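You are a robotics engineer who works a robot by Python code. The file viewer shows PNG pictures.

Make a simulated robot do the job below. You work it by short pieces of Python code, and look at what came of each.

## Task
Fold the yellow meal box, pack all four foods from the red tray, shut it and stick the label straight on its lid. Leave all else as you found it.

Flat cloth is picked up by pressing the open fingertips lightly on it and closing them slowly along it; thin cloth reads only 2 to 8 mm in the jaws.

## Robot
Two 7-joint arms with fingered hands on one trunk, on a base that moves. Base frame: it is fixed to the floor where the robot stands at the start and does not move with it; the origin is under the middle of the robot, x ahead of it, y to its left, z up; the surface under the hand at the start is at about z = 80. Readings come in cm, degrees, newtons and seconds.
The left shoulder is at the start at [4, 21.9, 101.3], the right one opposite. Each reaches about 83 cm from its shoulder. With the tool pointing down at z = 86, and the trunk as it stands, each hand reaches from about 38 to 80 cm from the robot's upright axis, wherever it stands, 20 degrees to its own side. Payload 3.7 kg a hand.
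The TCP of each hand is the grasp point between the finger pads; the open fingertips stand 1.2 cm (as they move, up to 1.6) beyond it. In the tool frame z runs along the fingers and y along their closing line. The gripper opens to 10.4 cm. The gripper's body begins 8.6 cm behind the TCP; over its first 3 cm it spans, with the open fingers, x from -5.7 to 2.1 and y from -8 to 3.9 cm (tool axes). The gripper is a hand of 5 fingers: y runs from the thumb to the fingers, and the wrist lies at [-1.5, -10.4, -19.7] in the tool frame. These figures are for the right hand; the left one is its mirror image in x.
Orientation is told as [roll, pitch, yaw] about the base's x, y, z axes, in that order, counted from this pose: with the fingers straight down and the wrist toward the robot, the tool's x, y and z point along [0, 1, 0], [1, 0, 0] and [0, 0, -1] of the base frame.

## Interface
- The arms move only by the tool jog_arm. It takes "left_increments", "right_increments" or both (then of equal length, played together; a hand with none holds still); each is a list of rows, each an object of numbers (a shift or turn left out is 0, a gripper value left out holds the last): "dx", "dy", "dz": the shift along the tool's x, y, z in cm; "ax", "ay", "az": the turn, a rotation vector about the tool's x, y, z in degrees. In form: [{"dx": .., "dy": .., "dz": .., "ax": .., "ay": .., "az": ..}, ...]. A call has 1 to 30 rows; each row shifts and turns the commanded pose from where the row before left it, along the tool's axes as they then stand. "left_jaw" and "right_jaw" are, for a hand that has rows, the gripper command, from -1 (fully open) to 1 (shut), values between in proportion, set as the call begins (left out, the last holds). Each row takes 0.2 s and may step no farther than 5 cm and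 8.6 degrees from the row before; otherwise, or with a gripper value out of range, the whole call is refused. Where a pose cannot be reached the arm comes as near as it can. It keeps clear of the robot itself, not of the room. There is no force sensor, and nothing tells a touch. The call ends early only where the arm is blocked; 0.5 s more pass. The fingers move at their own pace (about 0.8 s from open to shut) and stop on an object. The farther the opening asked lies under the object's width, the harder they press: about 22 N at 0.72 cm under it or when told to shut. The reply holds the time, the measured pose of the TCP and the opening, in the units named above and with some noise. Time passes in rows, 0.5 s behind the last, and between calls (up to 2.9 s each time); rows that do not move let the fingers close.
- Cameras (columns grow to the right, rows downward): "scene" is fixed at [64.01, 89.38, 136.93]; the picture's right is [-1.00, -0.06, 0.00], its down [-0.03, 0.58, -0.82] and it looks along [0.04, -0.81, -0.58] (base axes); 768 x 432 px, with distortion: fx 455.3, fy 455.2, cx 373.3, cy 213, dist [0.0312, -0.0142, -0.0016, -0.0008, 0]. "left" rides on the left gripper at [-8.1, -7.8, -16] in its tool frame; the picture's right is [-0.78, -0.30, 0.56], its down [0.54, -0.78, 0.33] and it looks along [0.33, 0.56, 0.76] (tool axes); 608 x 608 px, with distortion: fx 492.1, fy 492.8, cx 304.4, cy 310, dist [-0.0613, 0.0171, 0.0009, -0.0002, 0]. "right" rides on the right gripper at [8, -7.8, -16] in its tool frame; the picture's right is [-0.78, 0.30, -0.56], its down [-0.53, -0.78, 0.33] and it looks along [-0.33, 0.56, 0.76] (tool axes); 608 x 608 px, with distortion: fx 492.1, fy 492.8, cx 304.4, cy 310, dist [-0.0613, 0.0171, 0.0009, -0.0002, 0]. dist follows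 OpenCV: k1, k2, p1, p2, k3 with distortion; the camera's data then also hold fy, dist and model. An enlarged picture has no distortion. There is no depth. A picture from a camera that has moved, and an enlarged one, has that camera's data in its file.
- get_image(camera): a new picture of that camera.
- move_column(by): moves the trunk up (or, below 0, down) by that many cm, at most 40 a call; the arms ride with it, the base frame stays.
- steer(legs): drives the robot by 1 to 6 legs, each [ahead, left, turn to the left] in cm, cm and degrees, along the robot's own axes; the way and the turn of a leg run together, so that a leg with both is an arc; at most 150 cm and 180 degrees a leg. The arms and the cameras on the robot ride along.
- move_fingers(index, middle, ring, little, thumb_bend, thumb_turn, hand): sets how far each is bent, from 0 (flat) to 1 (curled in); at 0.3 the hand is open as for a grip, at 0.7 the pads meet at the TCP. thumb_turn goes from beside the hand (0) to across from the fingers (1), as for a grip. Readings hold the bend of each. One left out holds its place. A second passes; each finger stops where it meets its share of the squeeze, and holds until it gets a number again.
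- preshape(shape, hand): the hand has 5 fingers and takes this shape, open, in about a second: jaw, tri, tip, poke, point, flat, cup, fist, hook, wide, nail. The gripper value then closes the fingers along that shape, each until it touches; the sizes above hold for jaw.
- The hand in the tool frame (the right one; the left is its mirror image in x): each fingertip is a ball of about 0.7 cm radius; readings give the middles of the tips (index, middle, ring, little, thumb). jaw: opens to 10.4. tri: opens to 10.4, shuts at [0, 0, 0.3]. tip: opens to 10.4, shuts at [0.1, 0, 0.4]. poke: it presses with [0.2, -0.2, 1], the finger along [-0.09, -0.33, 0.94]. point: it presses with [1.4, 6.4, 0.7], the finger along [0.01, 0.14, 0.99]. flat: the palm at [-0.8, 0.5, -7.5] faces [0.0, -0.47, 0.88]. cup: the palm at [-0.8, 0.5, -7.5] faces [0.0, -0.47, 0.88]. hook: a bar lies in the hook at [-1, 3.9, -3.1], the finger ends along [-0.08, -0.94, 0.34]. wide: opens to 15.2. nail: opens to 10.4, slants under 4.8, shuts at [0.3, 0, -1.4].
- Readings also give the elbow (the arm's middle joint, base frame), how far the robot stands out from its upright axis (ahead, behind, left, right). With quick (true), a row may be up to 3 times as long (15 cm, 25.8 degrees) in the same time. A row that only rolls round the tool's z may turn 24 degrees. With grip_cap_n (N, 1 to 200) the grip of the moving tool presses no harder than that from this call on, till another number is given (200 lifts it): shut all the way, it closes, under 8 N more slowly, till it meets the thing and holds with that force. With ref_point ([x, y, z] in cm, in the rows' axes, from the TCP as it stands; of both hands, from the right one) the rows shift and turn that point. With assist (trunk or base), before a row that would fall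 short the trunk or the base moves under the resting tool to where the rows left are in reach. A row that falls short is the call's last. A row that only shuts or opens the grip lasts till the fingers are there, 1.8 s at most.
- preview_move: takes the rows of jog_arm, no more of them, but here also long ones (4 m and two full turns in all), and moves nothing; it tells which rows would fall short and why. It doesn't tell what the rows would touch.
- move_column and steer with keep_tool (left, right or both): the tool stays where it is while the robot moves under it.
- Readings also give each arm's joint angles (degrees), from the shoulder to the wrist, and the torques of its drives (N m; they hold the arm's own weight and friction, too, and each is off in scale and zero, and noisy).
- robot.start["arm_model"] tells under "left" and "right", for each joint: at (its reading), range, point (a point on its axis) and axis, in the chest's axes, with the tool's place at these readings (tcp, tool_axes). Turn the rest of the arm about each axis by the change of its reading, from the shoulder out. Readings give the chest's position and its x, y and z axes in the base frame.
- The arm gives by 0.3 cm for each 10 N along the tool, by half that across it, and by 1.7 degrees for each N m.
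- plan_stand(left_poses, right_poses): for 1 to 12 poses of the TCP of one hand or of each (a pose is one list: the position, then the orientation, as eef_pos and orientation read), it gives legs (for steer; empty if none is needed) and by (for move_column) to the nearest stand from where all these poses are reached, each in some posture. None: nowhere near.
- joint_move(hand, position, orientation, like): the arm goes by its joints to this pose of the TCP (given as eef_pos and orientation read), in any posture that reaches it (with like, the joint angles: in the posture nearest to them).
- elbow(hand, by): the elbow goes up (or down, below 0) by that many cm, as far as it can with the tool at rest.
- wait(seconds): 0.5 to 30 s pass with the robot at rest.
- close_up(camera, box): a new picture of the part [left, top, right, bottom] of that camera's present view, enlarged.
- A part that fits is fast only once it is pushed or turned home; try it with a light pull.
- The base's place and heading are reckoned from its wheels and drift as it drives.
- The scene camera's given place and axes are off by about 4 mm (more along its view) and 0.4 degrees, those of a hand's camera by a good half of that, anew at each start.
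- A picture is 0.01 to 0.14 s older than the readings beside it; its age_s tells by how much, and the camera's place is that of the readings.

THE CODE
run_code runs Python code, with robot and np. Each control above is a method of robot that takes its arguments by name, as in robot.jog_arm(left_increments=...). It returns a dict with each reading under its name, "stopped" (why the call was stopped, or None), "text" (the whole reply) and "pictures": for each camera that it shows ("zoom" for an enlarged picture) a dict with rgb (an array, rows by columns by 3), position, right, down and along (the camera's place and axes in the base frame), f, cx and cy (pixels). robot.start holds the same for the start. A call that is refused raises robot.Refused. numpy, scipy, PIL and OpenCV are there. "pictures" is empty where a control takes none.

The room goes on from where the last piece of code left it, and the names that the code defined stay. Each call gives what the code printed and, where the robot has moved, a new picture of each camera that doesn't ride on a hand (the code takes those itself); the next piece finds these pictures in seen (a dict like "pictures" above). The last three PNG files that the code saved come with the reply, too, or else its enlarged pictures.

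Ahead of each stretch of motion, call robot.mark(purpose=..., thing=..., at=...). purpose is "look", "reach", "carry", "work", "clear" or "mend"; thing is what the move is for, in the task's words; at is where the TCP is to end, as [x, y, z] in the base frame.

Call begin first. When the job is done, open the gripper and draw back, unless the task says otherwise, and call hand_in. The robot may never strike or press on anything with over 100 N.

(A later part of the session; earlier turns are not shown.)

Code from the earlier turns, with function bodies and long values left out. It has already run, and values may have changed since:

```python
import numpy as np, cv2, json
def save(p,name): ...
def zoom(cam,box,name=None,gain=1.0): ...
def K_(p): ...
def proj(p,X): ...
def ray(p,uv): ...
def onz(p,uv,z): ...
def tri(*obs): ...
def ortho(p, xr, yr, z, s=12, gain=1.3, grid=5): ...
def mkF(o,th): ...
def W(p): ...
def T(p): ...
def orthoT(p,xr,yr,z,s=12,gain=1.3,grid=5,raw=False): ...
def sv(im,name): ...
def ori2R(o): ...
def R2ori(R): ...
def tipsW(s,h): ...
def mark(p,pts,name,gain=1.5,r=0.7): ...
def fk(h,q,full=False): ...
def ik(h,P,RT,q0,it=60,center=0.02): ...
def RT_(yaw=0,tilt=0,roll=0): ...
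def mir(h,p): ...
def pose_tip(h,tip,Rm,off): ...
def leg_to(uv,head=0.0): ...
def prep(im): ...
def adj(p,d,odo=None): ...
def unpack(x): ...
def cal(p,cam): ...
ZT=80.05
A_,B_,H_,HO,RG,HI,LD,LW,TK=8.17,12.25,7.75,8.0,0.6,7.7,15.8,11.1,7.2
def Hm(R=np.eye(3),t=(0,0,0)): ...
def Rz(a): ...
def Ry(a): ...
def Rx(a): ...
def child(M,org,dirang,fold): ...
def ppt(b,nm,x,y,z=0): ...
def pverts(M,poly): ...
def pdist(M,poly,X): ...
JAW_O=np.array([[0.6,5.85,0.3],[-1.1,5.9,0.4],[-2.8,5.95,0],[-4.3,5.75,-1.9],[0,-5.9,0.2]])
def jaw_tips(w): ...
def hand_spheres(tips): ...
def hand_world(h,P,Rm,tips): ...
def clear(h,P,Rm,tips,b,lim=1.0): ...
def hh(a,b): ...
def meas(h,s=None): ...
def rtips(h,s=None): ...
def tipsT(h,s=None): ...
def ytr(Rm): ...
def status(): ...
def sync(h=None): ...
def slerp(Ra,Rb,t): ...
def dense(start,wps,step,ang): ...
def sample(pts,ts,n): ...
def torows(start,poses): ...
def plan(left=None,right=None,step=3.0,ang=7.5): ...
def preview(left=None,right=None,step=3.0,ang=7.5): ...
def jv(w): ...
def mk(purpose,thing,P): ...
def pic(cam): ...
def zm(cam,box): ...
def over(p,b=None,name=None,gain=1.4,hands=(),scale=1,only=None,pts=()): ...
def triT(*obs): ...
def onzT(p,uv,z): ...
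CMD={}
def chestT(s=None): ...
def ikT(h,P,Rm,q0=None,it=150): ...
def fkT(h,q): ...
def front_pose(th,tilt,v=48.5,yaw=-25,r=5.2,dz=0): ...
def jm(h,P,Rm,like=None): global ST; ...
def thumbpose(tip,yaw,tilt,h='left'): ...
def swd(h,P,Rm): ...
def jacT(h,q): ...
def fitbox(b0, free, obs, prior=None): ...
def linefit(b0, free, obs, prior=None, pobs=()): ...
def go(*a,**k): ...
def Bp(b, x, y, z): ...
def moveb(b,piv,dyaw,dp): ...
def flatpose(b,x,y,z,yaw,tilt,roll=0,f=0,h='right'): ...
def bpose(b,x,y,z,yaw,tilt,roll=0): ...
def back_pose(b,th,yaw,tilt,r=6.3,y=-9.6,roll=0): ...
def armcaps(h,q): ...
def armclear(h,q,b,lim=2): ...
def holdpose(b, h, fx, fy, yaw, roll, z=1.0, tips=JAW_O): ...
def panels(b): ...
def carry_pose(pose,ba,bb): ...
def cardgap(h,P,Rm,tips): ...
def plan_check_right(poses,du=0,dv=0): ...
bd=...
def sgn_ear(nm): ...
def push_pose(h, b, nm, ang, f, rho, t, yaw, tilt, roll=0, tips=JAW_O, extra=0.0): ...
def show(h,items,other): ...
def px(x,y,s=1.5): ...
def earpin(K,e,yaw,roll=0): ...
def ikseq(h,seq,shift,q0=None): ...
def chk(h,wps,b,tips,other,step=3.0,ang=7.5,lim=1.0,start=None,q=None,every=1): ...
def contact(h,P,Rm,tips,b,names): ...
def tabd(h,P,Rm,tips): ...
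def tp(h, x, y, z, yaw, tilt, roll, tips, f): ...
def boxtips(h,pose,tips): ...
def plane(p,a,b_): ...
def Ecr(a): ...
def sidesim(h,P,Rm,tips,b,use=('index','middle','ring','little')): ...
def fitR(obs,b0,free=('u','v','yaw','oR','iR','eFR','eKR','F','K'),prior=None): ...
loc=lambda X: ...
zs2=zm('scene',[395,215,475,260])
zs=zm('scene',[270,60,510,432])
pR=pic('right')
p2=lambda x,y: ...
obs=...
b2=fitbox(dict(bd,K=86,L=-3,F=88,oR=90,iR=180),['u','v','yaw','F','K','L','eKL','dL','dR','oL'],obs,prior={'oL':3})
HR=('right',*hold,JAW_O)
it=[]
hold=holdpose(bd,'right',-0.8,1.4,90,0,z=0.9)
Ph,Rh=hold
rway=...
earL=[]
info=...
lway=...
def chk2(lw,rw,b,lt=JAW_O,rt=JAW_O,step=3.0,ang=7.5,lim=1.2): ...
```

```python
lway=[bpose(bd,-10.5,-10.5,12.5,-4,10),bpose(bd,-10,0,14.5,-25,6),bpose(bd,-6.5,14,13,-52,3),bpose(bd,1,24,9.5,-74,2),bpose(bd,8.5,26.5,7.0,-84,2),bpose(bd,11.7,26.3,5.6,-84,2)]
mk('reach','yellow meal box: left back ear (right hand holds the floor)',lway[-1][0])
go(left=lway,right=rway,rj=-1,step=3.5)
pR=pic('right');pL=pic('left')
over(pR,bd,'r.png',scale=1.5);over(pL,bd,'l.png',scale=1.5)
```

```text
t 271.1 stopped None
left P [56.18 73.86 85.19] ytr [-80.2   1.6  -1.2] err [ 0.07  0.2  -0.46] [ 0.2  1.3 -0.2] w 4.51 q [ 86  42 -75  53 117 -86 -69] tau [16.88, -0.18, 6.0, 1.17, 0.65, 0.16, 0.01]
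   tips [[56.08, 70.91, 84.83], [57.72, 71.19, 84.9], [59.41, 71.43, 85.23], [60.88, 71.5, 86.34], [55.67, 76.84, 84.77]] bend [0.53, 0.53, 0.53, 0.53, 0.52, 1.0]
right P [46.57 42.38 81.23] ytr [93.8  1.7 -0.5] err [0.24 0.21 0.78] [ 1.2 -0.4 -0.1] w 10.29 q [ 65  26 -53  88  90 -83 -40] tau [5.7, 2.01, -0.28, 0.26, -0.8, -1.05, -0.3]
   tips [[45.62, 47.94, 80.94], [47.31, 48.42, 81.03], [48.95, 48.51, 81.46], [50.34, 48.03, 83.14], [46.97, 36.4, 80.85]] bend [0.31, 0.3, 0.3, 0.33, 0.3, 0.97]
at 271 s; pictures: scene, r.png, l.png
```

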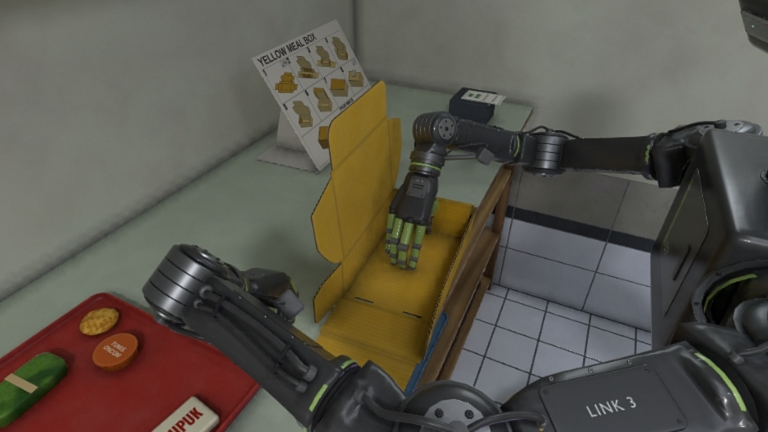

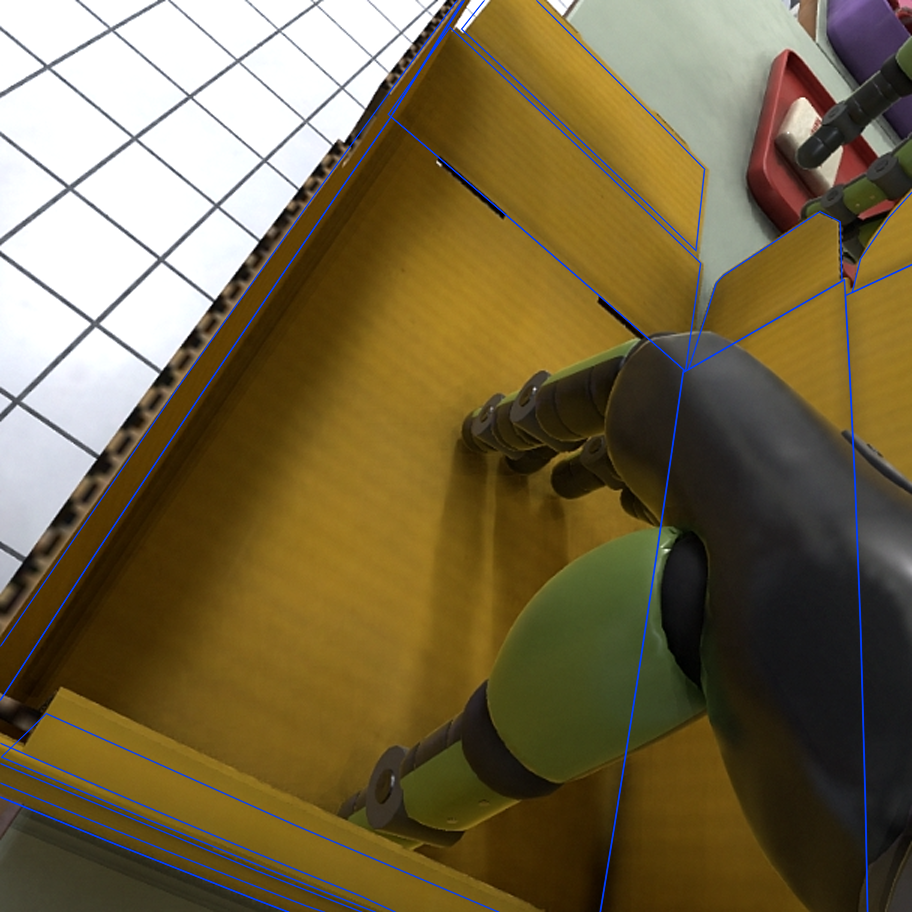

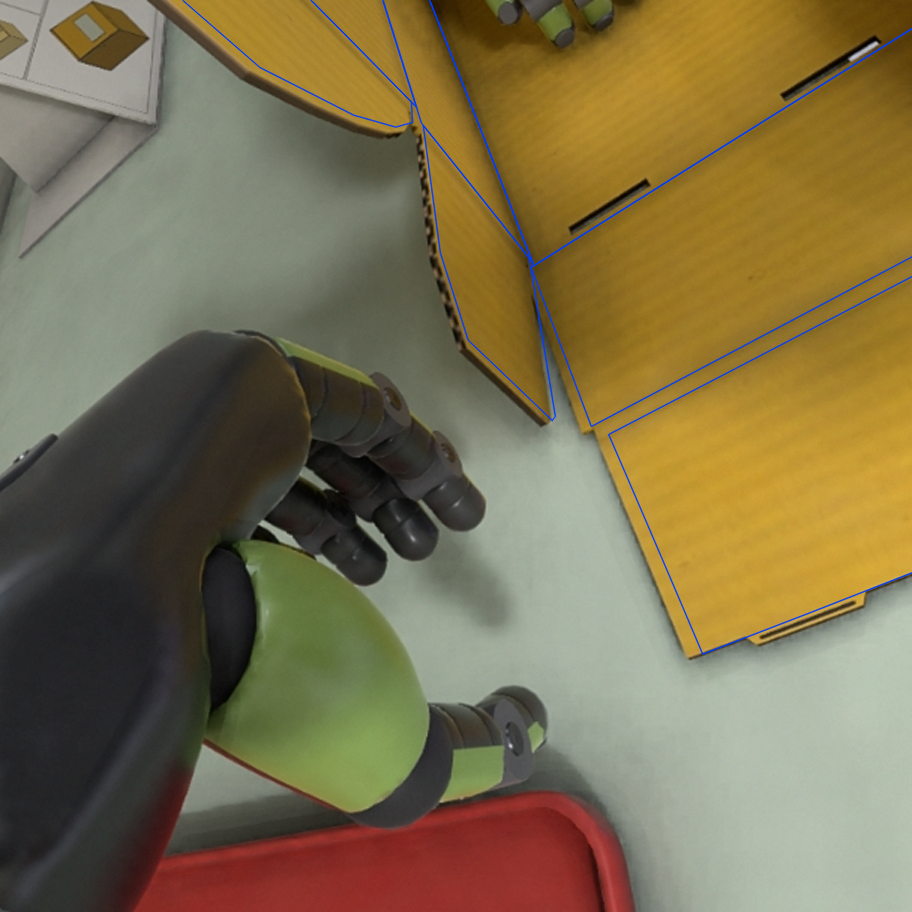

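```python
earL=[]
for e,rho,t,yaw,tilt in [(bd['eKL']-2,6.1,4.5,-84,1),(20,6.2,4.2,-84,3),(50,6.3,3.8,-80,4),(80,6.4,3.4,-66,4),(110,6.5,3.0,-48,4),(132,6.6,2.7,-35,3),(154,6.6,2.5,-23,3)]:
    P,Rm,info=push_pose('left',bd,'eKL',e,0,rho,-t,yaw,tilt);earL.append((P,Rm))
mk('work','yellow meal box: left back ear',earL[-1][0])
go(left=[(earL[0][0]+[1.2,0.1,0.3],earL[0][1],0.7)]+earL,lj=-1,step=2.2)
pR=pic('right');pL=pic('left')
over(pR,dict(bd,eKL=154),'r.png',scale=1.5);over(pL,dict(bd,eKL=154),'l.png',scale=1.5)
```

```text
t 274.9 stopped None
left P [44.81 55.96 82.35] ytr [-19.1   1.8   0. ] err [-0.15  0.09 -0.24] [ 0.4  1.1 -0. ] w 9.59 q [ 88  45 -87 122  56 -72  62] tau [12.68, -0.36, 7.1, 0.27, -0.84, 0.39, -0.04]
   tips [[50.04, 53.36, 82.21], [50.75, 55.0, 82.15], [51.42, 56.51, 82.47], [51.44, 58.14, 84.43], [39.23, 57.93, 82.05]] bend [0.31, 0.3, 0.3, 0.31, 0.34, 0.97]
right P [46.38 42.43 81.26] ytr [94.   1.6 -0.5] err [0.04 0.26 0.81] [ 1.1 -0.4  0.1] w 9.58 q [ 65  26 -53  88  91 -83 -40] tau [5.8, 1.12, -0.41, -0.45, -0.81, -1.23, -0.13]
   tips [[45.39, 48.07, 81.14], [47.05, 48.45, 80.96], [48.73, 48.57, 81.48], [50.19, 48.12, 83.23], [46.81, 36.64, 81.08]] bend [0.31, 0.3, 0.3, 0.32, 0.36, 0.97]
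at 275 s; pictures: scene, r.png, l.png
```

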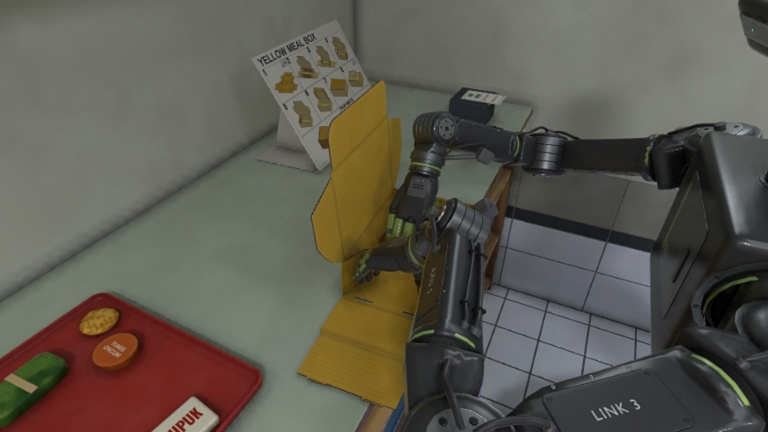

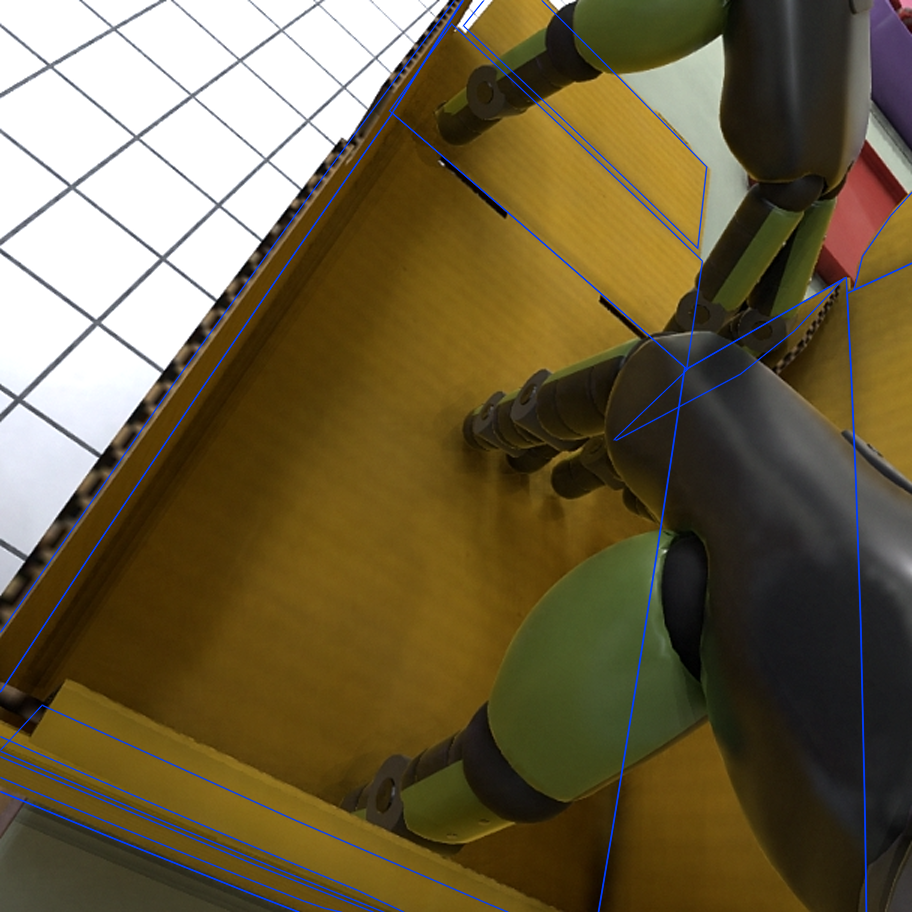

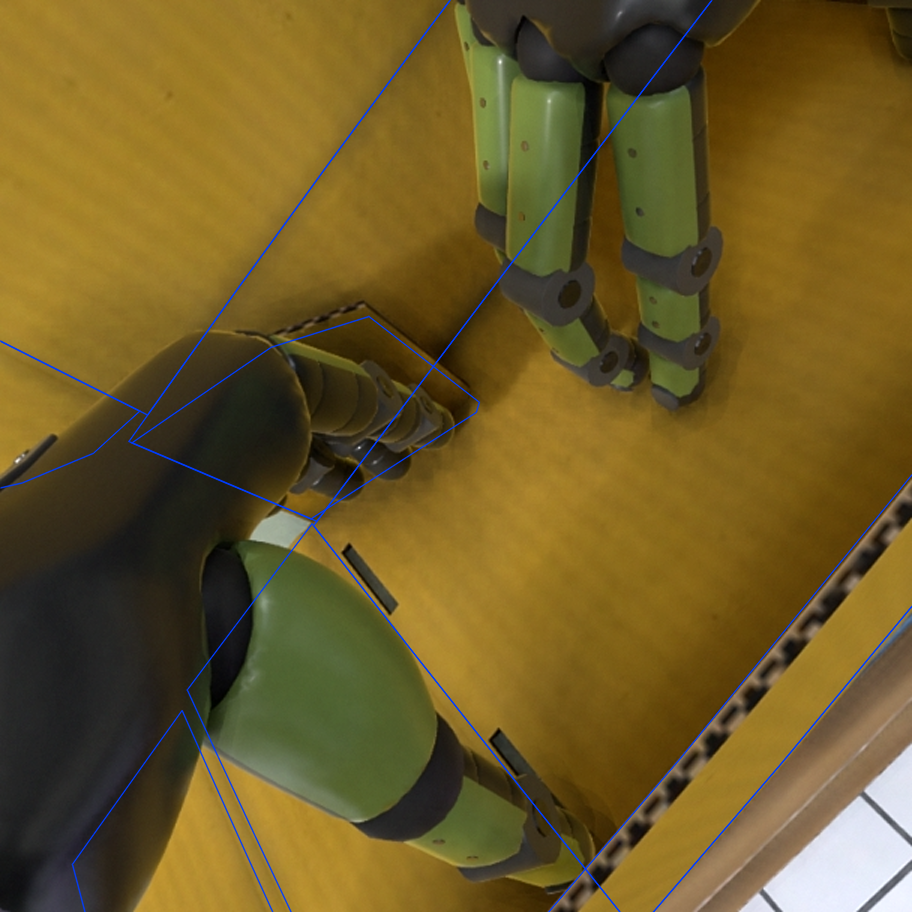

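```python
ST=robot.wait(seconds=6)
obs=[(pL,'floor',5.9,11.68,px(347,548)),(pL,'floor',2.65,11.68,px(393,609)),(pL,'floor',-2.65,11.68,px(495,733)),(pL,'eKL',7.75,-6.1,px(362,305)),(pR,'floor',-5.9,11.68,px(440,161)),(pR,'floor',-2.65,11.68,px(506,215)),(pR,'floor',2.65,11.68,px(601,298))]
b2=fitbox(dict(bd,eKL=155),['u','v','yaw','eKL'],obs,prior={'yaw':1,'u':0.3,'v':0.3});bd.update(u=b2['u'],v=b2['v'],yaw=b2['yaw'],F=88.5)
HR=('right',*meas('right'),rtips('right'))
earF=[];it=[]
for e,rho,t,yaw,tilt,roll in [(-3,4.6,4.0,-72,-3,0),(30,4.0,3.8,-64,-3,0),(60,5.2,3.8,-52,-2,0),(90,6.0,4.2,-46,0,0),(115,6.4,4.6,-42,0,0),(137,6.4,4.8,-36,0,0),(153,6.4,4.8,-30,0,0)]:
    bb=dict(bd,eKL=88,eFL=e)
    P,Rm,info=push_pose('left',bb,'eFL',e,0,rho,t,yaw,tilt,roll)
    if e<0:
        while clear('left',P,Rm,JAW_O,bb,0.0).get('eFL') or clear('left',P+[0.3,0,0],Rm,JAW_O,bb,0.0).get('eFL'): P=P-[0.2,0,0]
    print(e,info,loc(P));earF.append((P,Rm));it.append((f'e{e}',P,Rm,bb,JAW_O))
show('left',it,HR)
back=[earL[5],earL[4],(earL[3][0]+[-0.6,0.9,0.5],earL[3][1]),bpose(bd,-4.5,26.5,4.5,-74,0),bpose(bd,-9.5,28.3,4.5,-76,-2),bpose(bd,-14.5,27.0,4.3,-74,-3),(earF[0][0]+[-0.7,0.3,0.2],earF[0][1])]
q=chk('left',back,dict(bd,eKL=175,eFL=-2),JAW_O,HR,lim=1.5)
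preview(left=back+earF)
```

```text
{'u': 46.3, 'v': 46.81, 'yaw': 3.43, 'eKL': 157.74} res cm [0.02 0.05 0.05 0.07 0.   0.09 0.11]
-3 ('little_d', np.float64(5.7), np.float64(7.0)) [-15.87  22.09   4.55]
30 ('little_tip', np.float64(8.1), np.float64(5.9)) [-11.35  22.79   4.48]
60 ('middle_m', np.float64(6.8), np.float64(5.5)) [-7.29 20.31  4.51]
90 ('index_tip', np.float64(6.0), np.float64(4.2)) [-5.91 17.47  4.76]
115 ('index_m', np.float64(5.5), np.float64(7.6)) [-6.02 14.6   5.16]
137 ('index_m', np.float64(5.6), np.float64(7.8)) [-7.38 12.16  5.34]
153 ('index_m', np.float64(5.9), np.float64(7.8)) [-8.89 10.44  5.31]
e-3 [29.14 67.91 84.6 ] 26.8 [ 91  84 -83 136 106 -63 -18] 0.0 {'eFL': ('little_d', 0.4)} {} (17.8, 'index_p', 'little_m')
e30 [33.6  68.87 84.53] 29.9 [ 90  80 -82 129 102 -63 -12] 0.0 {'eFL': ('little_tip', 0.0)} {} (16.8, 'index_m', 'middle_m')
e60 [37.81 66.64 84.56] 31.2 [ 89  72 -82 126  91 -61   6] 0.0 {'eFL': ('middle_m', -0.0)} {} (13.2, 'index_m', 'index_tip')
e90 [39.35 63.9  84.81] 30.8 [ 89  67 -81 127  82 -61  20] 0.0 {'eFL': ('index_tip', -0.0)} {} (10.4, 'middle_m', 'index_tip')
e115 [39.42 61.02 85.21] 30.1 [ 89  62 -81 129  76 -64  32] 0.0 {'eFL': ('index_m', 0.0), 'eKL': ('ring_tip', -0.4)} {} (7.9, 'middle_m', 'index_tip')
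e137 [38.2  58.5  85.39] 28.3 [ 90  57 -81 133  70 -70  47] 0.0 {'eFL': ('index_m', 0.0), 'eKL': ('little_tip', 0.5)} {} (6.3, 'index_m', 'index_tip')
e153 [36.8  56.69 85.36] 26.6 [ 91  52 -82 136  65 -76  60] 0.0 {'eFL': ('index_m', 0.0)} {} (5.5, 'index_m', 'index_tip')
0 [-2.1 10.7  2.6] [-26   3   0] 32.5 [ 87  51 -86 123  59 -66  52] 0.0 {'F': ('thumb_m', 1.3), 'K': ('little_m', 1.4), 'eFL': ('thumb_tip', 0.8), 'eKL': ('little_m', 1.4), 'oL': ('thumb_tip', 1.2)} {} 4.4
1 [-2.7 12.3  2.8] [-33   3   0] 32.5 [ 86  56 -84 123  65 -61  40] 0.0 {'eFL': ('thumb_tip', 0.9), 'oL': ('thumb_tip', 1.3)} {} 5.5
2 [-2.8 14.1  2.9] [-41   4   0] 33.3 [ 85  60 -83 122  73 -56  25] 0.0 {'eFL': ('thumb_m', 1.4), 'oL': ('thumb_tip', 1.3)} {} 6.8
3 [-2.7 16.   3.1] [-48   4   0] 34.8 [ 84  63 -81 118  84 -54   9] 0.0 {'iL': ('thumb_tip', 1.5)} {} 8.3
4 [-2.3 18.1  3.4] [-55   4   0] 37.0 [ 83  65 -79 113  95 -55  -8] 0.0 {} {} 10.0
5 [-1.9 20.2  3.8] [-62   4   0] 39.3 [ 81  66 -76 108 104 -58 -24] 0.0 {} {} 11.8
6 [-3.5 22.5  4.1] [-65   2   0] 39.2 [ 80  69 -74 108 108 -63 -30] 0.0 {} {} 14.1
7 [-5.1 24.8  4.3] [-69   1   0] 39.2 [ 79  72 -72 108 111 -67 -36] 0.0 {} {} 16.7
8 [-7.2 26.5  4.5] [-71   0   0] 38.4 [ 79  76 -71 110 113 -70 -40] 0.0 {} {} 18.9
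9 [-10.   27.3   4.5] [-72  -2   0] 36.4 [ 78  80 -70 115 114 -70 -40] 0.0 {} {} 20.5
10 [-12.7  27.2   4.4] [-72  -2   0] 33.8 [ 77  84 -69 120 114 -69 -38] 0.0 {} {} 21.2
11 [-15.4  26.3   4.3] [-71  -3   0] 30.8 [ 76  88 -69 127 113 -67 -34] 0.0 {} {} 21.4
12 [-16.9  24.1   4.5] [-70  -3   0] 28.4 [ 76  87 -68 132 110 -66 -27] 0.0 {'eFL': ('little_tip', 0.5)} {} 20.1
13 [-17.9  21.4   4.7] [-69  -3   0] 26.3 [ 77  85 -67 137 107 -65 -18] 0.0 {'eFL': ('little_d', 1.2)} {} 18.4
rows 21 every row is in reach
left fingertips at the last pose, as now bent (base frame): [[59.4, 32.9, 84.7], [60.9, 34.0, 84.6], [62.2, 34.9, 84.9], [63.1, 36.2, 86.9], [52.4, 42.4, 85.2]]
at 284 s; pictures: scene
```

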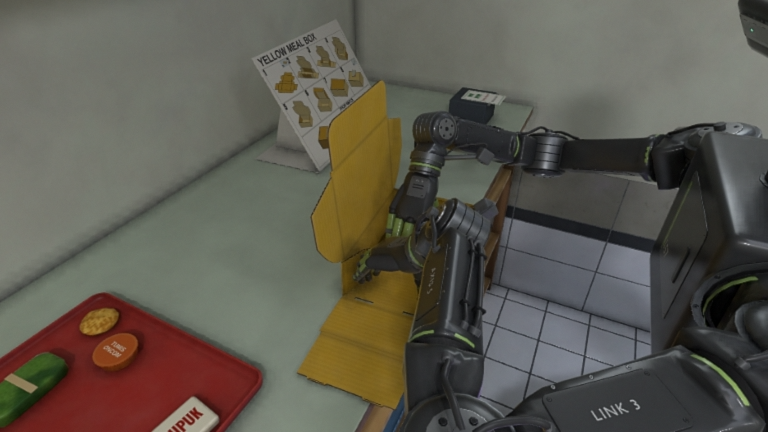

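```python
earF=earF[:2];it=[]
for e,rho,t,yaw,tilt,roll in [(60,4.8,3.8,-48,-2,0),(90,4.7,4.2,-30,0,0),(115,5.0,4.5,-22,0,0),(137,5.7,4.7,-20,0,0),(154,6.2,4.8,-20,0,0)]:
    bb=dict(bd,eKL=89,eFL=e)
    P,Rm,info=push_pose('left',bb,'eFL',e,0,rho,t,yaw,tilt,roll)
    print(e,info,loc(P));earF.append((P,Rm));it.append((f'e{e}',P,Rm,bb,JAW_O))
show('left',it,HR)
back=[earL[5],earL[4],(earL[3][0]+[-0.6,0.9,0.5],earL[3][1]),bpose(bd,-4.5,26.5,4.5,-74,0),bpose(bd,-10,28.6,4.5,-76,-2),bpose(bd,-15.6,27.6,4.3,-74,-3),(earF[0][0]+[-0.9,0.5,0.0],earF[0][1])]
q=chk('left',back,dict(bd,eKL=175,eFL=-2),JAW_O,HR,lim=1.3,every=1)
q=chk('left',earF,dict(bd,eKL=89,eFL=178),JAW_O,HR,lim=1.3,every=1,start=back[-1],q=q,step=2.2)
preview(left=back+earF)
```

```text
60 ('index_tip', np.float64(4.8), np.float64(3.8)) [-7.97 19.88  4.5 ]
90 ('index_m', np.float64(4.2), np.float64(5.9)) [-8.35 16.36  4.72]
115 ('index_m', np.float64(4.2), np.float64(7.5)) [-8.38 13.93  5.03]
137 ('index_m', np.float64(5.1), np.float64(7.7)) [-8.53 11.54  5.23]
154 ('index_m', np.float64(5.9), np.float64(7.8)) [-9.5   9.71  5.31]
e60 [37.15 66.17 84.55] 29.8 [ 91  73 -84 129  87 -61  14] 0.0 {'eFL': ('index_tip', -0.0)} {} (13.1, 'index_m', 'index_tip')
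e90 [36.99 62.64 84.77] 26.2 [ 92  65 -84 137  69 -69  49] 0.0 {'eFL': ('index_m', -0.0)} {} (10.8, 'index_m', 'index_tip')
e115 [37.11 60.21 85.08] 25.8 [ 93  57 -84 138  64 -77  65] 0.0 {'eFL': ('index_m', 0.0)} {} (9.1, 'index_m', 'index_tip')
e137 [37.1  57.81 85.28] 26.1 [ 94  51 -85 137  63 -81  71] 0.0 {'eFL': ('index_m', 0.0)} {} (7.1, 'index_m', 'index_tip')
e154 [36.23 55.93 85.36] 25.7 [ 95  47 -86 138  62 -83  76] 0.0 {'eFL': ('index_m', 0.0)} {} (5.7, 'index_m', 'index_tip')
0 [-2.1 10.7  2.7] [-26   3   0] 32.5 [ 87  51 -86 123  60 -66  52] 0.0 {'eFL': ('thumb_tip', 0.8), 'oL': ('thumb_tip', 1.2)} {} 4.4
1 [-2.7 12.4  2.8] [-34   3   0] 32.6 [ 86  56 -84 123  66 -60  39] 0.0 {'eFL': ('thumb_tip', 0.9), 'oL': ('thumb_tip', 1.3)} {} 5.6
2 [-2.8 14.3  2.9] [-41   4   0] 33.4 [ 85  61 -83 121  74 -56  24] 0.0 {'oL': ('thumb_tip', 1.3)} {} 6.9
3 [-2.6 16.3  3.1] [-48   4   0] 35.1 [ 84  64 -81 118  85 -54   7] 0.0 {} {} 8.5
4 [-2.2 18.4  3.5] [-56   4   0] 37.3 [ 83  65 -79 112  96 -55 -11] 0.0 {} {} 10.2
5 [-2.1 20.6  3.8] [-63   4   0] 39.3 [ 81  66 -76 108 105 -59 -25] 0.0 {} {} 12.2
6 [-3.8 23.   4.1] [-66   2   0] 39.2 [ 80  69 -74 108 108 -63 -32] 0.0 {} {} 14.6
7 [-5.5 25.4  4.4] [-69   1   0] 39.2 [ 79  73 -72 108 112 -68 -38] 0.0 {} {} 17.3
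8 [-7.9 26.8  4.5] [-71  -1   0] 37.9 [ 79  77 -71 111 113 -70 -40] 0.0 {} {} 19.4
9 [-10.7  27.7   4.5] [-72  -2   0] 35.9 [ 77  82 -70 116 114 -70 -41] 0.0 {} {} 21.0
10 [-13.6  27.5   4.4] [-72  -2   0] 33.2 [ 77  86 -69 122 114 -69 -39] 0.0 {} {} 21.7
11 [-16.4  26.8   4.3] [-71  -3   0] 30.2 [ 76  90 -69 128 114 -67 -36] 0.0 {} {} 22.3
12 [-17.6  24.5   4.4] [-70  -3   0] 27.9 [ 76  89 -68 133 111 -66 -28] 0.0 {} {} 20.8
13 [-18.1  21.6   4.5] [-69  -3   0] 26.1 [ 76  86 -67 137 107 -65 -19] 0.0 {} {} 18.6
0 [-16.2  21.3   4.5] [-67  -3   0] 27.5 [ 76  82 -66 134 104 -65 -16] 0.0 {} {} 17.5
1 [-14.2  21.7   4.5] [-63  -3   0] 28.9 [ 76  80 -66 131 102 -65 -14] 0.0 {} {} 17.1
2 [-12.3  21.7   4.5] [-59  -3   0] 29.9 [ 75  78 -66 129  99 -65  -9] 0.0 {} {} 16.3
3 [-10.7  20.6   4.5] [-52  -2   0] 29.8 [ 76  75 -67 129  92 -65   2] 0.0 {} {} 14.6
4 [-9.2 19.4  4.5] [-45  -2   0] 29.8 [ 77  71 -67 129  85 -66  13] 0.0 {} {} 13.2
5 [-9.2 18.   4.6] [-38  -1   0] 28.3 [ 77  69 -68 132  78 -68  26] 0.0 {} {} 12.2
6 [-9.3 16.7  4.7] [-31   0   0] 27.0 [ 78  66 -69 135  72 -72  39] 0.0 {} {} 11.3
7 [-9.3 15.1  4.8] [-24   0   0] 26.0 [ 80  62 -70 137  66 -77  52] 0.0 {} {} 10.2
8 [-9.2 13.   5.1] [-18   0   0] 25.8 [ 83  55 -73 138  63 -84  63] 0.0 {} {} 8.8
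9 [-9.2 11.   5.2] [-17   0   0] 26.1 [ 85  50 -76 137  61 -86  69] 0.0 {} {} 7.0
10 [-10.1   9.1   5.3] [-17   0   0] 25.7 [ 88  46 -78 138  61 -88  74] 0.0 {} {} 5.7
rows 23 every row is in reach
left fingertips at the last pose, as now bent (base frame): [[59.4, 33.0, 84.8], [60.6, 34.4, 84.7], [61.7, 35.5, 84.9], [62.4, 36.9, 87.0], [50.8, 41.1, 85.2]]
at 286 s; pictures: scene
```

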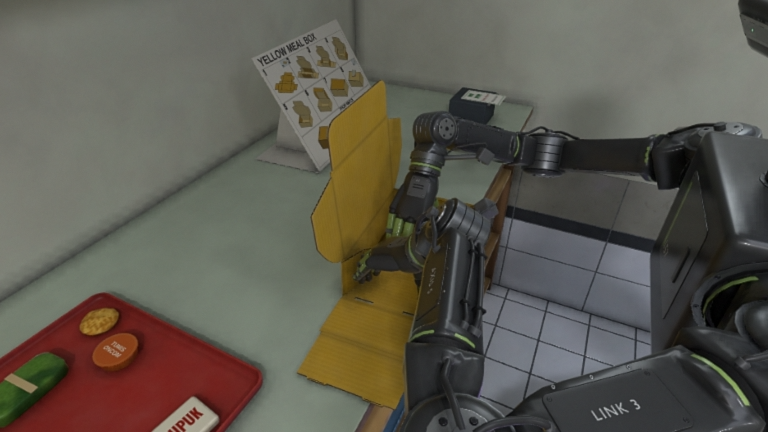

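```python
mk('reach','yellow meal box: left front ear',back[-1][0])
go(left=back,quiet=True)
pR0=pic('right')
mk('work','yellow meal box: left front ear',earF[-1][0])
go(left=earF[1:],step=2.0)
pR=pic('right');pL=pic('left')
bb=dict(bd,eKL=89,eFL=154)
over(pR,bb,'r.png',scale=1.5);over(pL,bb,'l.png',scale=1.5)
```

```text
t 293.5 stopped None
left P [36.32 56.08 85.34] ytr [-16.5  -1.4   0. ] err [ 0.09  0.16 -0.02] [0.4 1.3 0.1] w 9.53 q [ 92  46 -83 137  62 -85  74] tau [10.68, -0.11, 5.18, 0.09, -0.71, 0.28, 0.0]
   tips [[41.75, 53.91, 84.9], [42.23, 55.45, 84.74], [42.78, 57.07, 85.23], [43.08, 58.7, 87.14], [30.55, 57.84, 85.41]] bend [0.32, 0.3, 0.3, 0.31, 0.34, 0.97]
right P [46.46 42.44 81.22] ytr [93.9  1.4 -0.6] err [0.13 0.27 0.77] [ 0.9 -0.5 -0. ] w 9.27 q [ 66  26 -54  88  91 -82 -40] tau [6.33, 1.71, -0.66, -0.46, -0.82, -1.43, -0.13]
   tips [[45.48, 48.09, 81.08], [47.11, 48.38, 80.96], [48.82, 48.58, 81.42], [50.34, 48.2, 83.23], [46.71, 36.58, 81.14]] bend [0.31, 0.3, 0.3, 0.31, 0.38, 0.97]
at 294 s; pictures: scene, r.png, l.png
```

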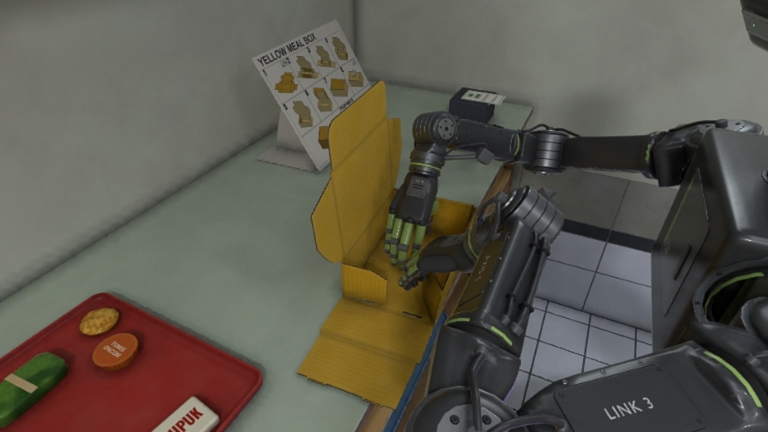

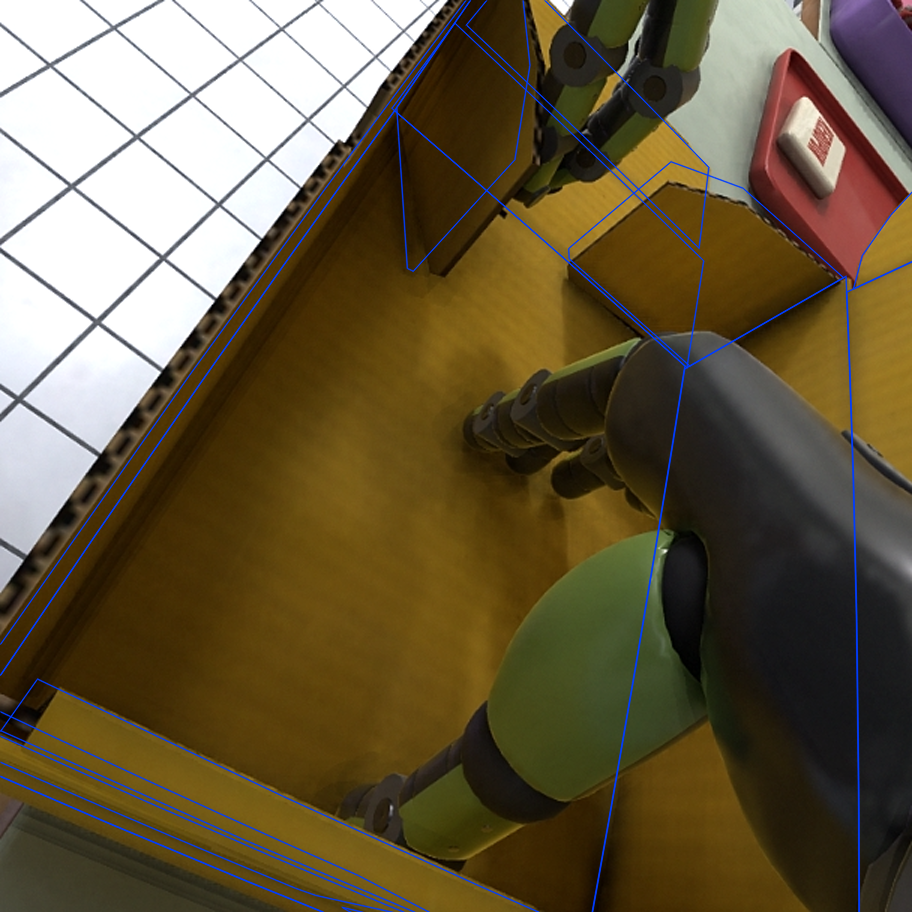

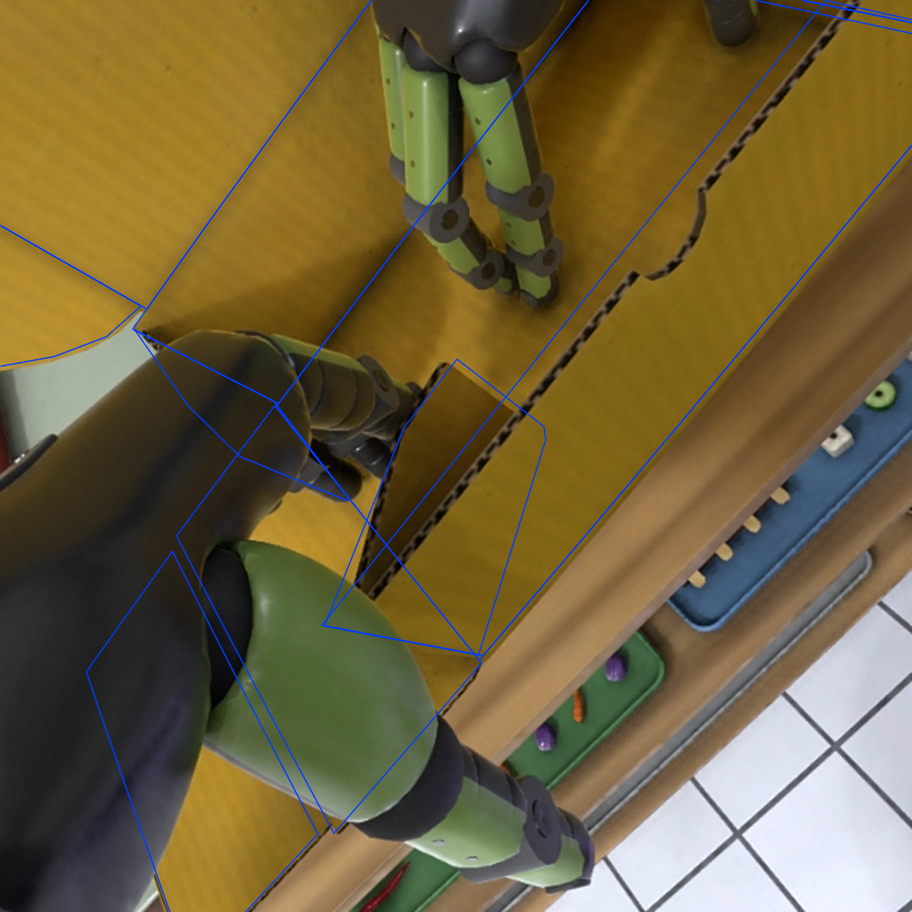

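```python
ST=robot.wait(seconds=6)
bd.update(eKL=94,eFL=87,F=85)
rel=[earF[-2],earF[-3],(earF[-4][0]+[-0.3,0.8,0.3],earF[-4][1]),bpose(bd,-9,24.5,8.5,-36,5)]
preL=tp('left',-6.6,33.5,1.5,-81,45,2,JAW_O,3)
lowL=tp('left',-6.1,31.6,-2.3,-81,45,2,JAW_O,3)
insL=tp('left',-5.9,27.2,-2.7,-81,45,2,JAW_O,3)
for p_ in [preL,lowL,insL]: print(boxtips('left',p_,JAW_O),clear('left',*p_,JAW_O,bd,2))
pre2=(preL[0]+[-0.6,0.5,5.0],preL[1])
qpre,e=ikT('left',*pre2,[-8,65,10,90,147,-86,-91]);print(np.round(qpre),e,swd('left',*pre2))
q=chk('left',rel,dict(bd,eFL=178),JAW_O,HR,lim=1.0)
for f in np.linspace(0,1,8):
    qq=q*(1-f)+qpre*f;P,Rm,pts=fkT('left',qq);print(round(f,1),loc(P),clear('left',P,Rm,JAW_O,bd,4),np.round(pts[3]))
liftL=[tp('left',-5.9,26.6,0.0,-81,45,2,JAW_O,3),tp('left',-7.0,25.0,2.5,-82,45,2,JAW_O,2),tp('left',-7.1,23.7,6.0,-84,45,2,JAW_O,2),tp('left',-7.1,22.0,8.6,-88,45,3,JAW_O,2),tp('left',-7.1,20.3,10.8,-98,45,7,JAW_O,2),tp('left',-6.8,19.3,11.6,-111,44,8,JAW_O,2),tp('left',-3.2,17.8,12.3,-110,44,8,JAW_O,2),tp('left',-0.5,16.7,12.4,-98,45,4,JAW_O,2)]
qq=qpre
for p_ in [lowL,insL]+liftL:
    qq,e=ikT('left',*p_,qq);print(np.round(qq).astype(int),round(e,1),swd('left',*p_),round(tabd('left',*p_,JAW_O),1),np.round(p_[0]+p_[1]@mir('left',JAW_O[4]),1))
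```

```text
[[-11.1, 31.1, -0.2], [-9.4, 31.3, -0.1], [-7.8, 31.8, 0.2], [-6.6, 33.5, 1.5], [-11.6, 39.6, -8.4]] {}
[[-10.6, 29.2, -4.0], [-8.9, 29.4, -3.9], [-7.3, 29.9, -3.6], [-6.1, 31.6, -2.3], [-11.1, 37.7, -12.2]] {'table': ('little_tip', 1.1)}
[[-10.4, 24.8, -4.4], [-8.7, 25.0, -4.3], [-7.1, 25.5, -4.0], [-5.9, 27.2, -2.7], [-10.9, 33.3, -12.6]] {'iL': ('little_m', 0.1), 'table': ('little_tip', 0.7)}
[-12.  60.  21.  88. 142. -90. -87.] 0.0018767329717699658 46.7
0 [-9.2 11.6  5.2] [-17   0   0] 25.9 [ 91  53 -83 138  62 -81  69] 0.0 {} {} 7.5
1 [-9.3 14.2  5. ] [-21   0   0] 25.7 [ 90  60 -83 138  64 -75  60] 0.0 {} {} 9.7
2 [-9.6 16.8  5.1] [-27   0   0] 25.9 [ 89  68 -81 138  70 -69  47] 0.0 {} {} 11.9
3 [-9.9 19.2  6.2] [-29   2   0] 25.9 [ 89  74 -79 138  74 -65  39] 0.0 {} {} 14.2
4 [-10.2  21.5   7.4] [-31   3   0] 26.3 [ 89  81 -77 137  80 -62  30] 0.0 {} {} 16.6
5 [-10.5  23.9   8.5] [-33   5   0] 27.0 [ 89  86 -75 135  86 -59  20] 0.0 {} {} 19.0
0.0 [-9.  24.5  8.5] {} [  6.  99. 102.]
0.1 [-8.53 24.99  7.34] {} [  8.  99. 101.]
0.3 [-8.36 25.13  6.27] {} [10. 99. 99.]
0.4 [-8.41 25.39  5.25] {} [10. 98. 96.]
0.6 [-8.64 26.24  4.24] {'oL': ('middle_tip', 3.9), 'iL': ('middle_tip', 3.9)} [10. 97. 93.]
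0.7 [-9.09 28.11  3.17] {'iL': ('middle_tip', 3.9)} [ 8. 97. 90.]
0.9 [-9.97 31.33  2.03] {'iL': ('middle_tip', 4.0)} [ 5. 96. 88.]
1.0 [-11.65  36.08   0.94] {} [ 1. 95. 86.]
[ -6  50  11  81 133 -91 -95] 0.0 49.1 1.1 [33.  83.7 67.9]
[ -6  46  10  88 128 -86 -91] 0.0 46.7 0.7 [33.5 79.3 67.5]
[ -6  46  13  93 128 -86 -86] 0.0 45.1 0.6 [33.5 78.7 70.2]
[ -4  47  16  96 129 -87 -80] 0.0 44.0 2.7 [33.7 78.9 73.9]
[ -1  48  16  99 129 -87 -74] 0.0 42.6 5.3 [34.  77.8 77.4]
[  6  48  13 100 130 -88 -71] 0.0 42.3 4.6 [34.8 76.3 80. ]
[ 19  48   3  94 132 -95 -73] 0.0 44.5 3.1 [36.9 75.  82.1]
[  35   46  -11   83  135 -106  -78] 0.0 48.4 2.3 [39.4 74.1 83. ]
[  43   43  -17   76  132 -106  -79] 0.0 50.7 2.9 [42.9 72.9 83.7]
[ 37  45 -13  82 130 -93 -72] 0.0 48.5 3.0 [43.3 71.8 83.8]
at 302 s; pictures: scene
```

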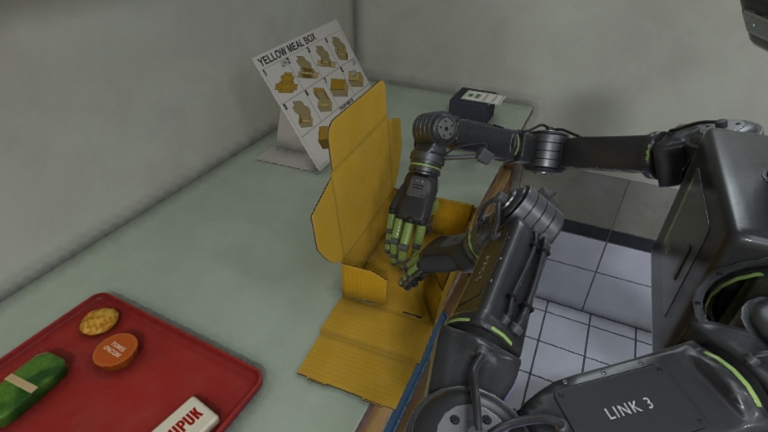

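```python
mk('reach','yellow meal box: left side wall',insL[0])
go(left=rel,quiet=True)
pL0=pic('left');pR0=pic('right')
jm('left',*pre2,like=qpre)
bb=dict(bd,eKL=94,eFL=87)
over(pL0,bb,'l.png',scale=1.5);over(pR0,bb,'r.png',scale=1.5)
```

```text
t 308.3 stopped None
left P [32.55 82.11 80.99] ytr [-77.6  45.1   2.3] err [ 0.05 -0.01 -0.  ] [-0.1 -0.3 -0.1] w 9.56 q [-11  57  23  89 139 -92 -84] tau [4.95, 11.96, 5.51, 3.39, 1.06, 0.16, 0.06]
   tips [[32.75, 77.66, 84.95], [34.41, 77.96, 84.86], [35.99, 78.62, 85.31], [37.24, 80.44, 86.56], [31.86, 86.26, 76.66]] bend [0.31, 0.3, 0.3, 0.31, 0.34, 0.97]
right P [46.41 42.43 81.25] ytr [94.   1.3 -0.7] err [0.08 0.26 0.8 ] [ 0.8 -0.6  0.1] w 9.28 q [ 65  26 -53  88  91 -83 -40] tau [5.7, 1.56, -0.45, -0.3, -0.64, -1.4, -0.06]
   tips [[45.42, 48.07, 81.1], [47.05, 48.37, 80.99], [48.76, 48.57, 81.45], [50.28, 48.2, 83.26], [46.72, 36.75, 81.05]] bend [0.31, 0.3, 0.3, 0.31, 0.38, 0.97]
at 308 s; pictures: scene, l.png, r.png
```

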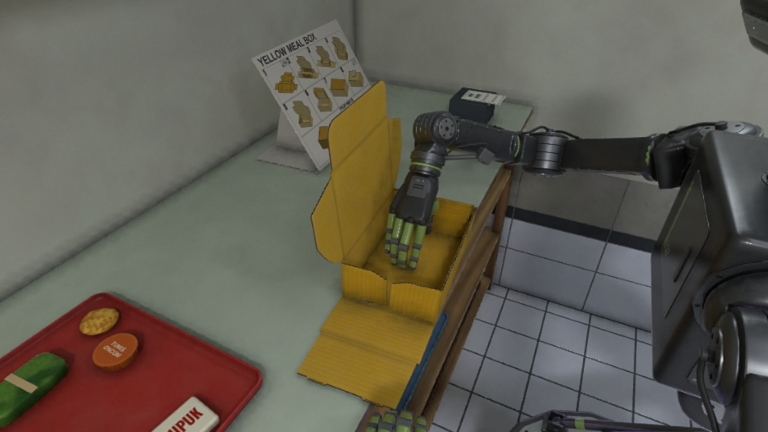

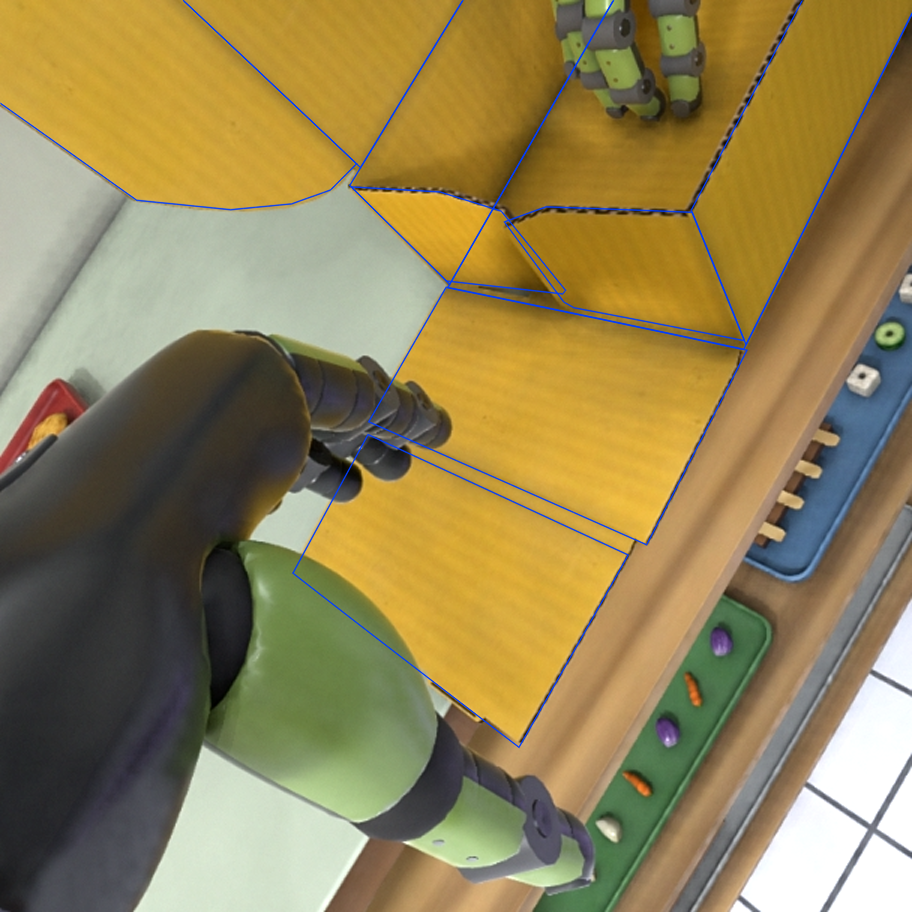

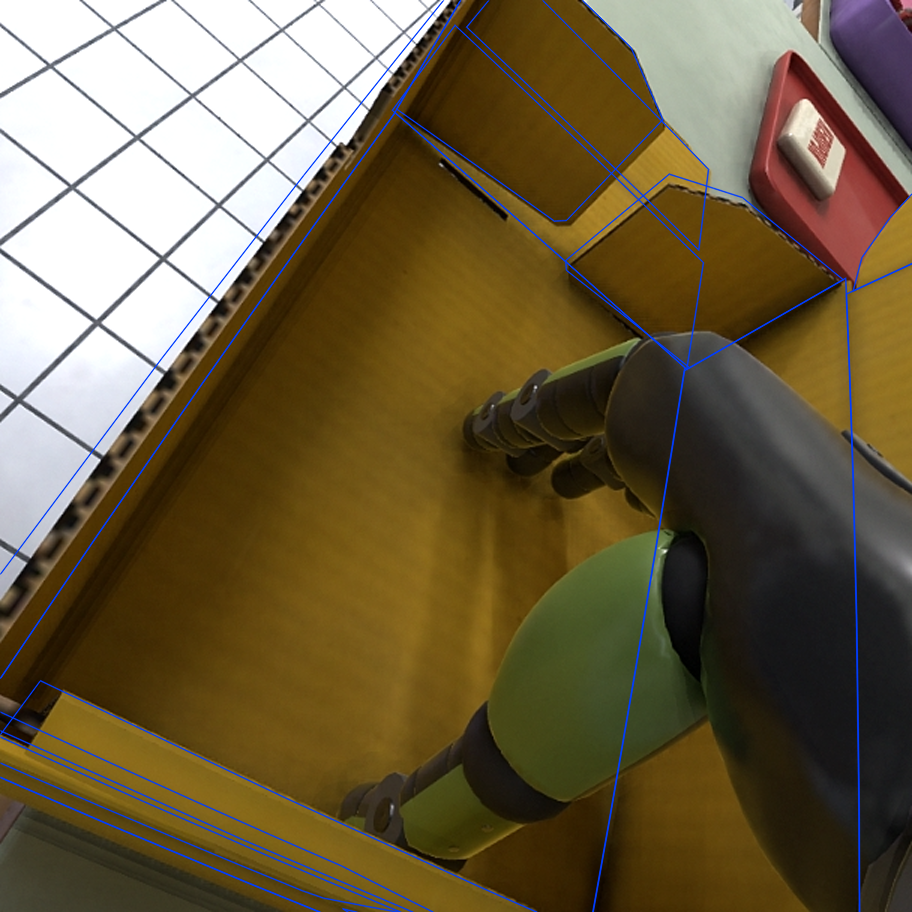

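```python
print(onzT(pL0,px(452,704),ZT),onzT(pL0,px(326,911),ZT))
liftL=[tp('left',-5.9,26.6,0.0,-81,45,2,JAW_O,3),tp('left',-7.2,25.0,2.5,-82,45,2,JAW_O,2),tp('left',-7.25,23.7,6.0,-84,45,2,JAW_O,2),tp('left',-7.25,22.0,8.6,-88,45,3,JAW_O,2),tp('left',-7.2,20.3,10.8,-98,45,7,JAW_O,2),tp('left',-6.9,19.3,11.6,-109,44,9,JAW_O,2),tp('left',-3.2,17.8,12.3,-108,44,9,JAW_O,2),tp('left',-0.5,16.7,12.4,-97,45,4,JAW_O,2)]
txt=robot.preview_move(left_increments=torows(CMD['left'],plan(left=[preL,lowL,insL]+liftL)['left']))['text'];print(txt)
if 'every row is in reach' in txt:
    go(left=[preL,(*lowL,2.2),(*insL,1.6)],quiet=True)
    mk('work','yellow meal box: left side wall',liftL[-1][0])
    go(left=[(*liftL[0],1.4)]+liftL[1:],step=2.0,ang=6)
    pR=pic('right');pL=pic('left')
    bb=dict(bd,oL=60,iL=35)
    over(pL,bb,'l.png',scale=1.5,only=['oL','iL','floor']);over(pR,bb,'r.png',scale=1.5,only=['oL','iL','floor','eFL','eKL'])
```

```text
[40.41 75.34 80.05] [40.4  84.53 80.05]
every row is in reach
left fingertips at the last pose, as now bent (base frame): [[63.1, 42.0, 92.0], [64.6, 41.2, 92.0], [66.2, 40.7, 92.4], [68.2, 41.4, 93.7], [68.0, 49.2, 83.7]]
t 315.7 stopped None
left P [42.54 67.75 88.08] ytr [-93.6  45.1   3.9] err [-0.03 -0.05  0.02] [-0.1  0.1 -0. ] w 9.56 q [ 37  46 -14  85 131 -90 -71] tau [10.87, 6.82, 4.66, 4.51, 0.89, 0.66, 0.07]
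   tips [[41.39, 63.42, 92.01], [43.07, 63.25, 91.97], [44.78, 63.34, 92.42], [46.34, 64.84, 93.75], [43.14, 71.92, 83.76]] bend [0.31, 0.3, 0.3, 0.3, 0.34, 0.97]
right P [46.45 42.45 81.25] ytr [93.8  1.7 -0.5] err [0.12 0.28 0.8 ] [ 1.2 -0.4 -0.1] w 9.29 q [ 65  26 -53  88  91 -83 -40] tau [5.63, 1.6, -0.48, -0.24, -0.78, -1.45, -0.11]
   tips [[45.49, 48.1, 81.14], [47.11, 48.39, 81.02], [48.83, 48.58, 81.48], [50.35, 48.2, 83.28], [46.64, 36.78, 81.02]] bend [0.31, 0.3, 0.3, 0.31, 0.38, 0.97]
at 316 s; pictures: scene, l.png, r.png
```

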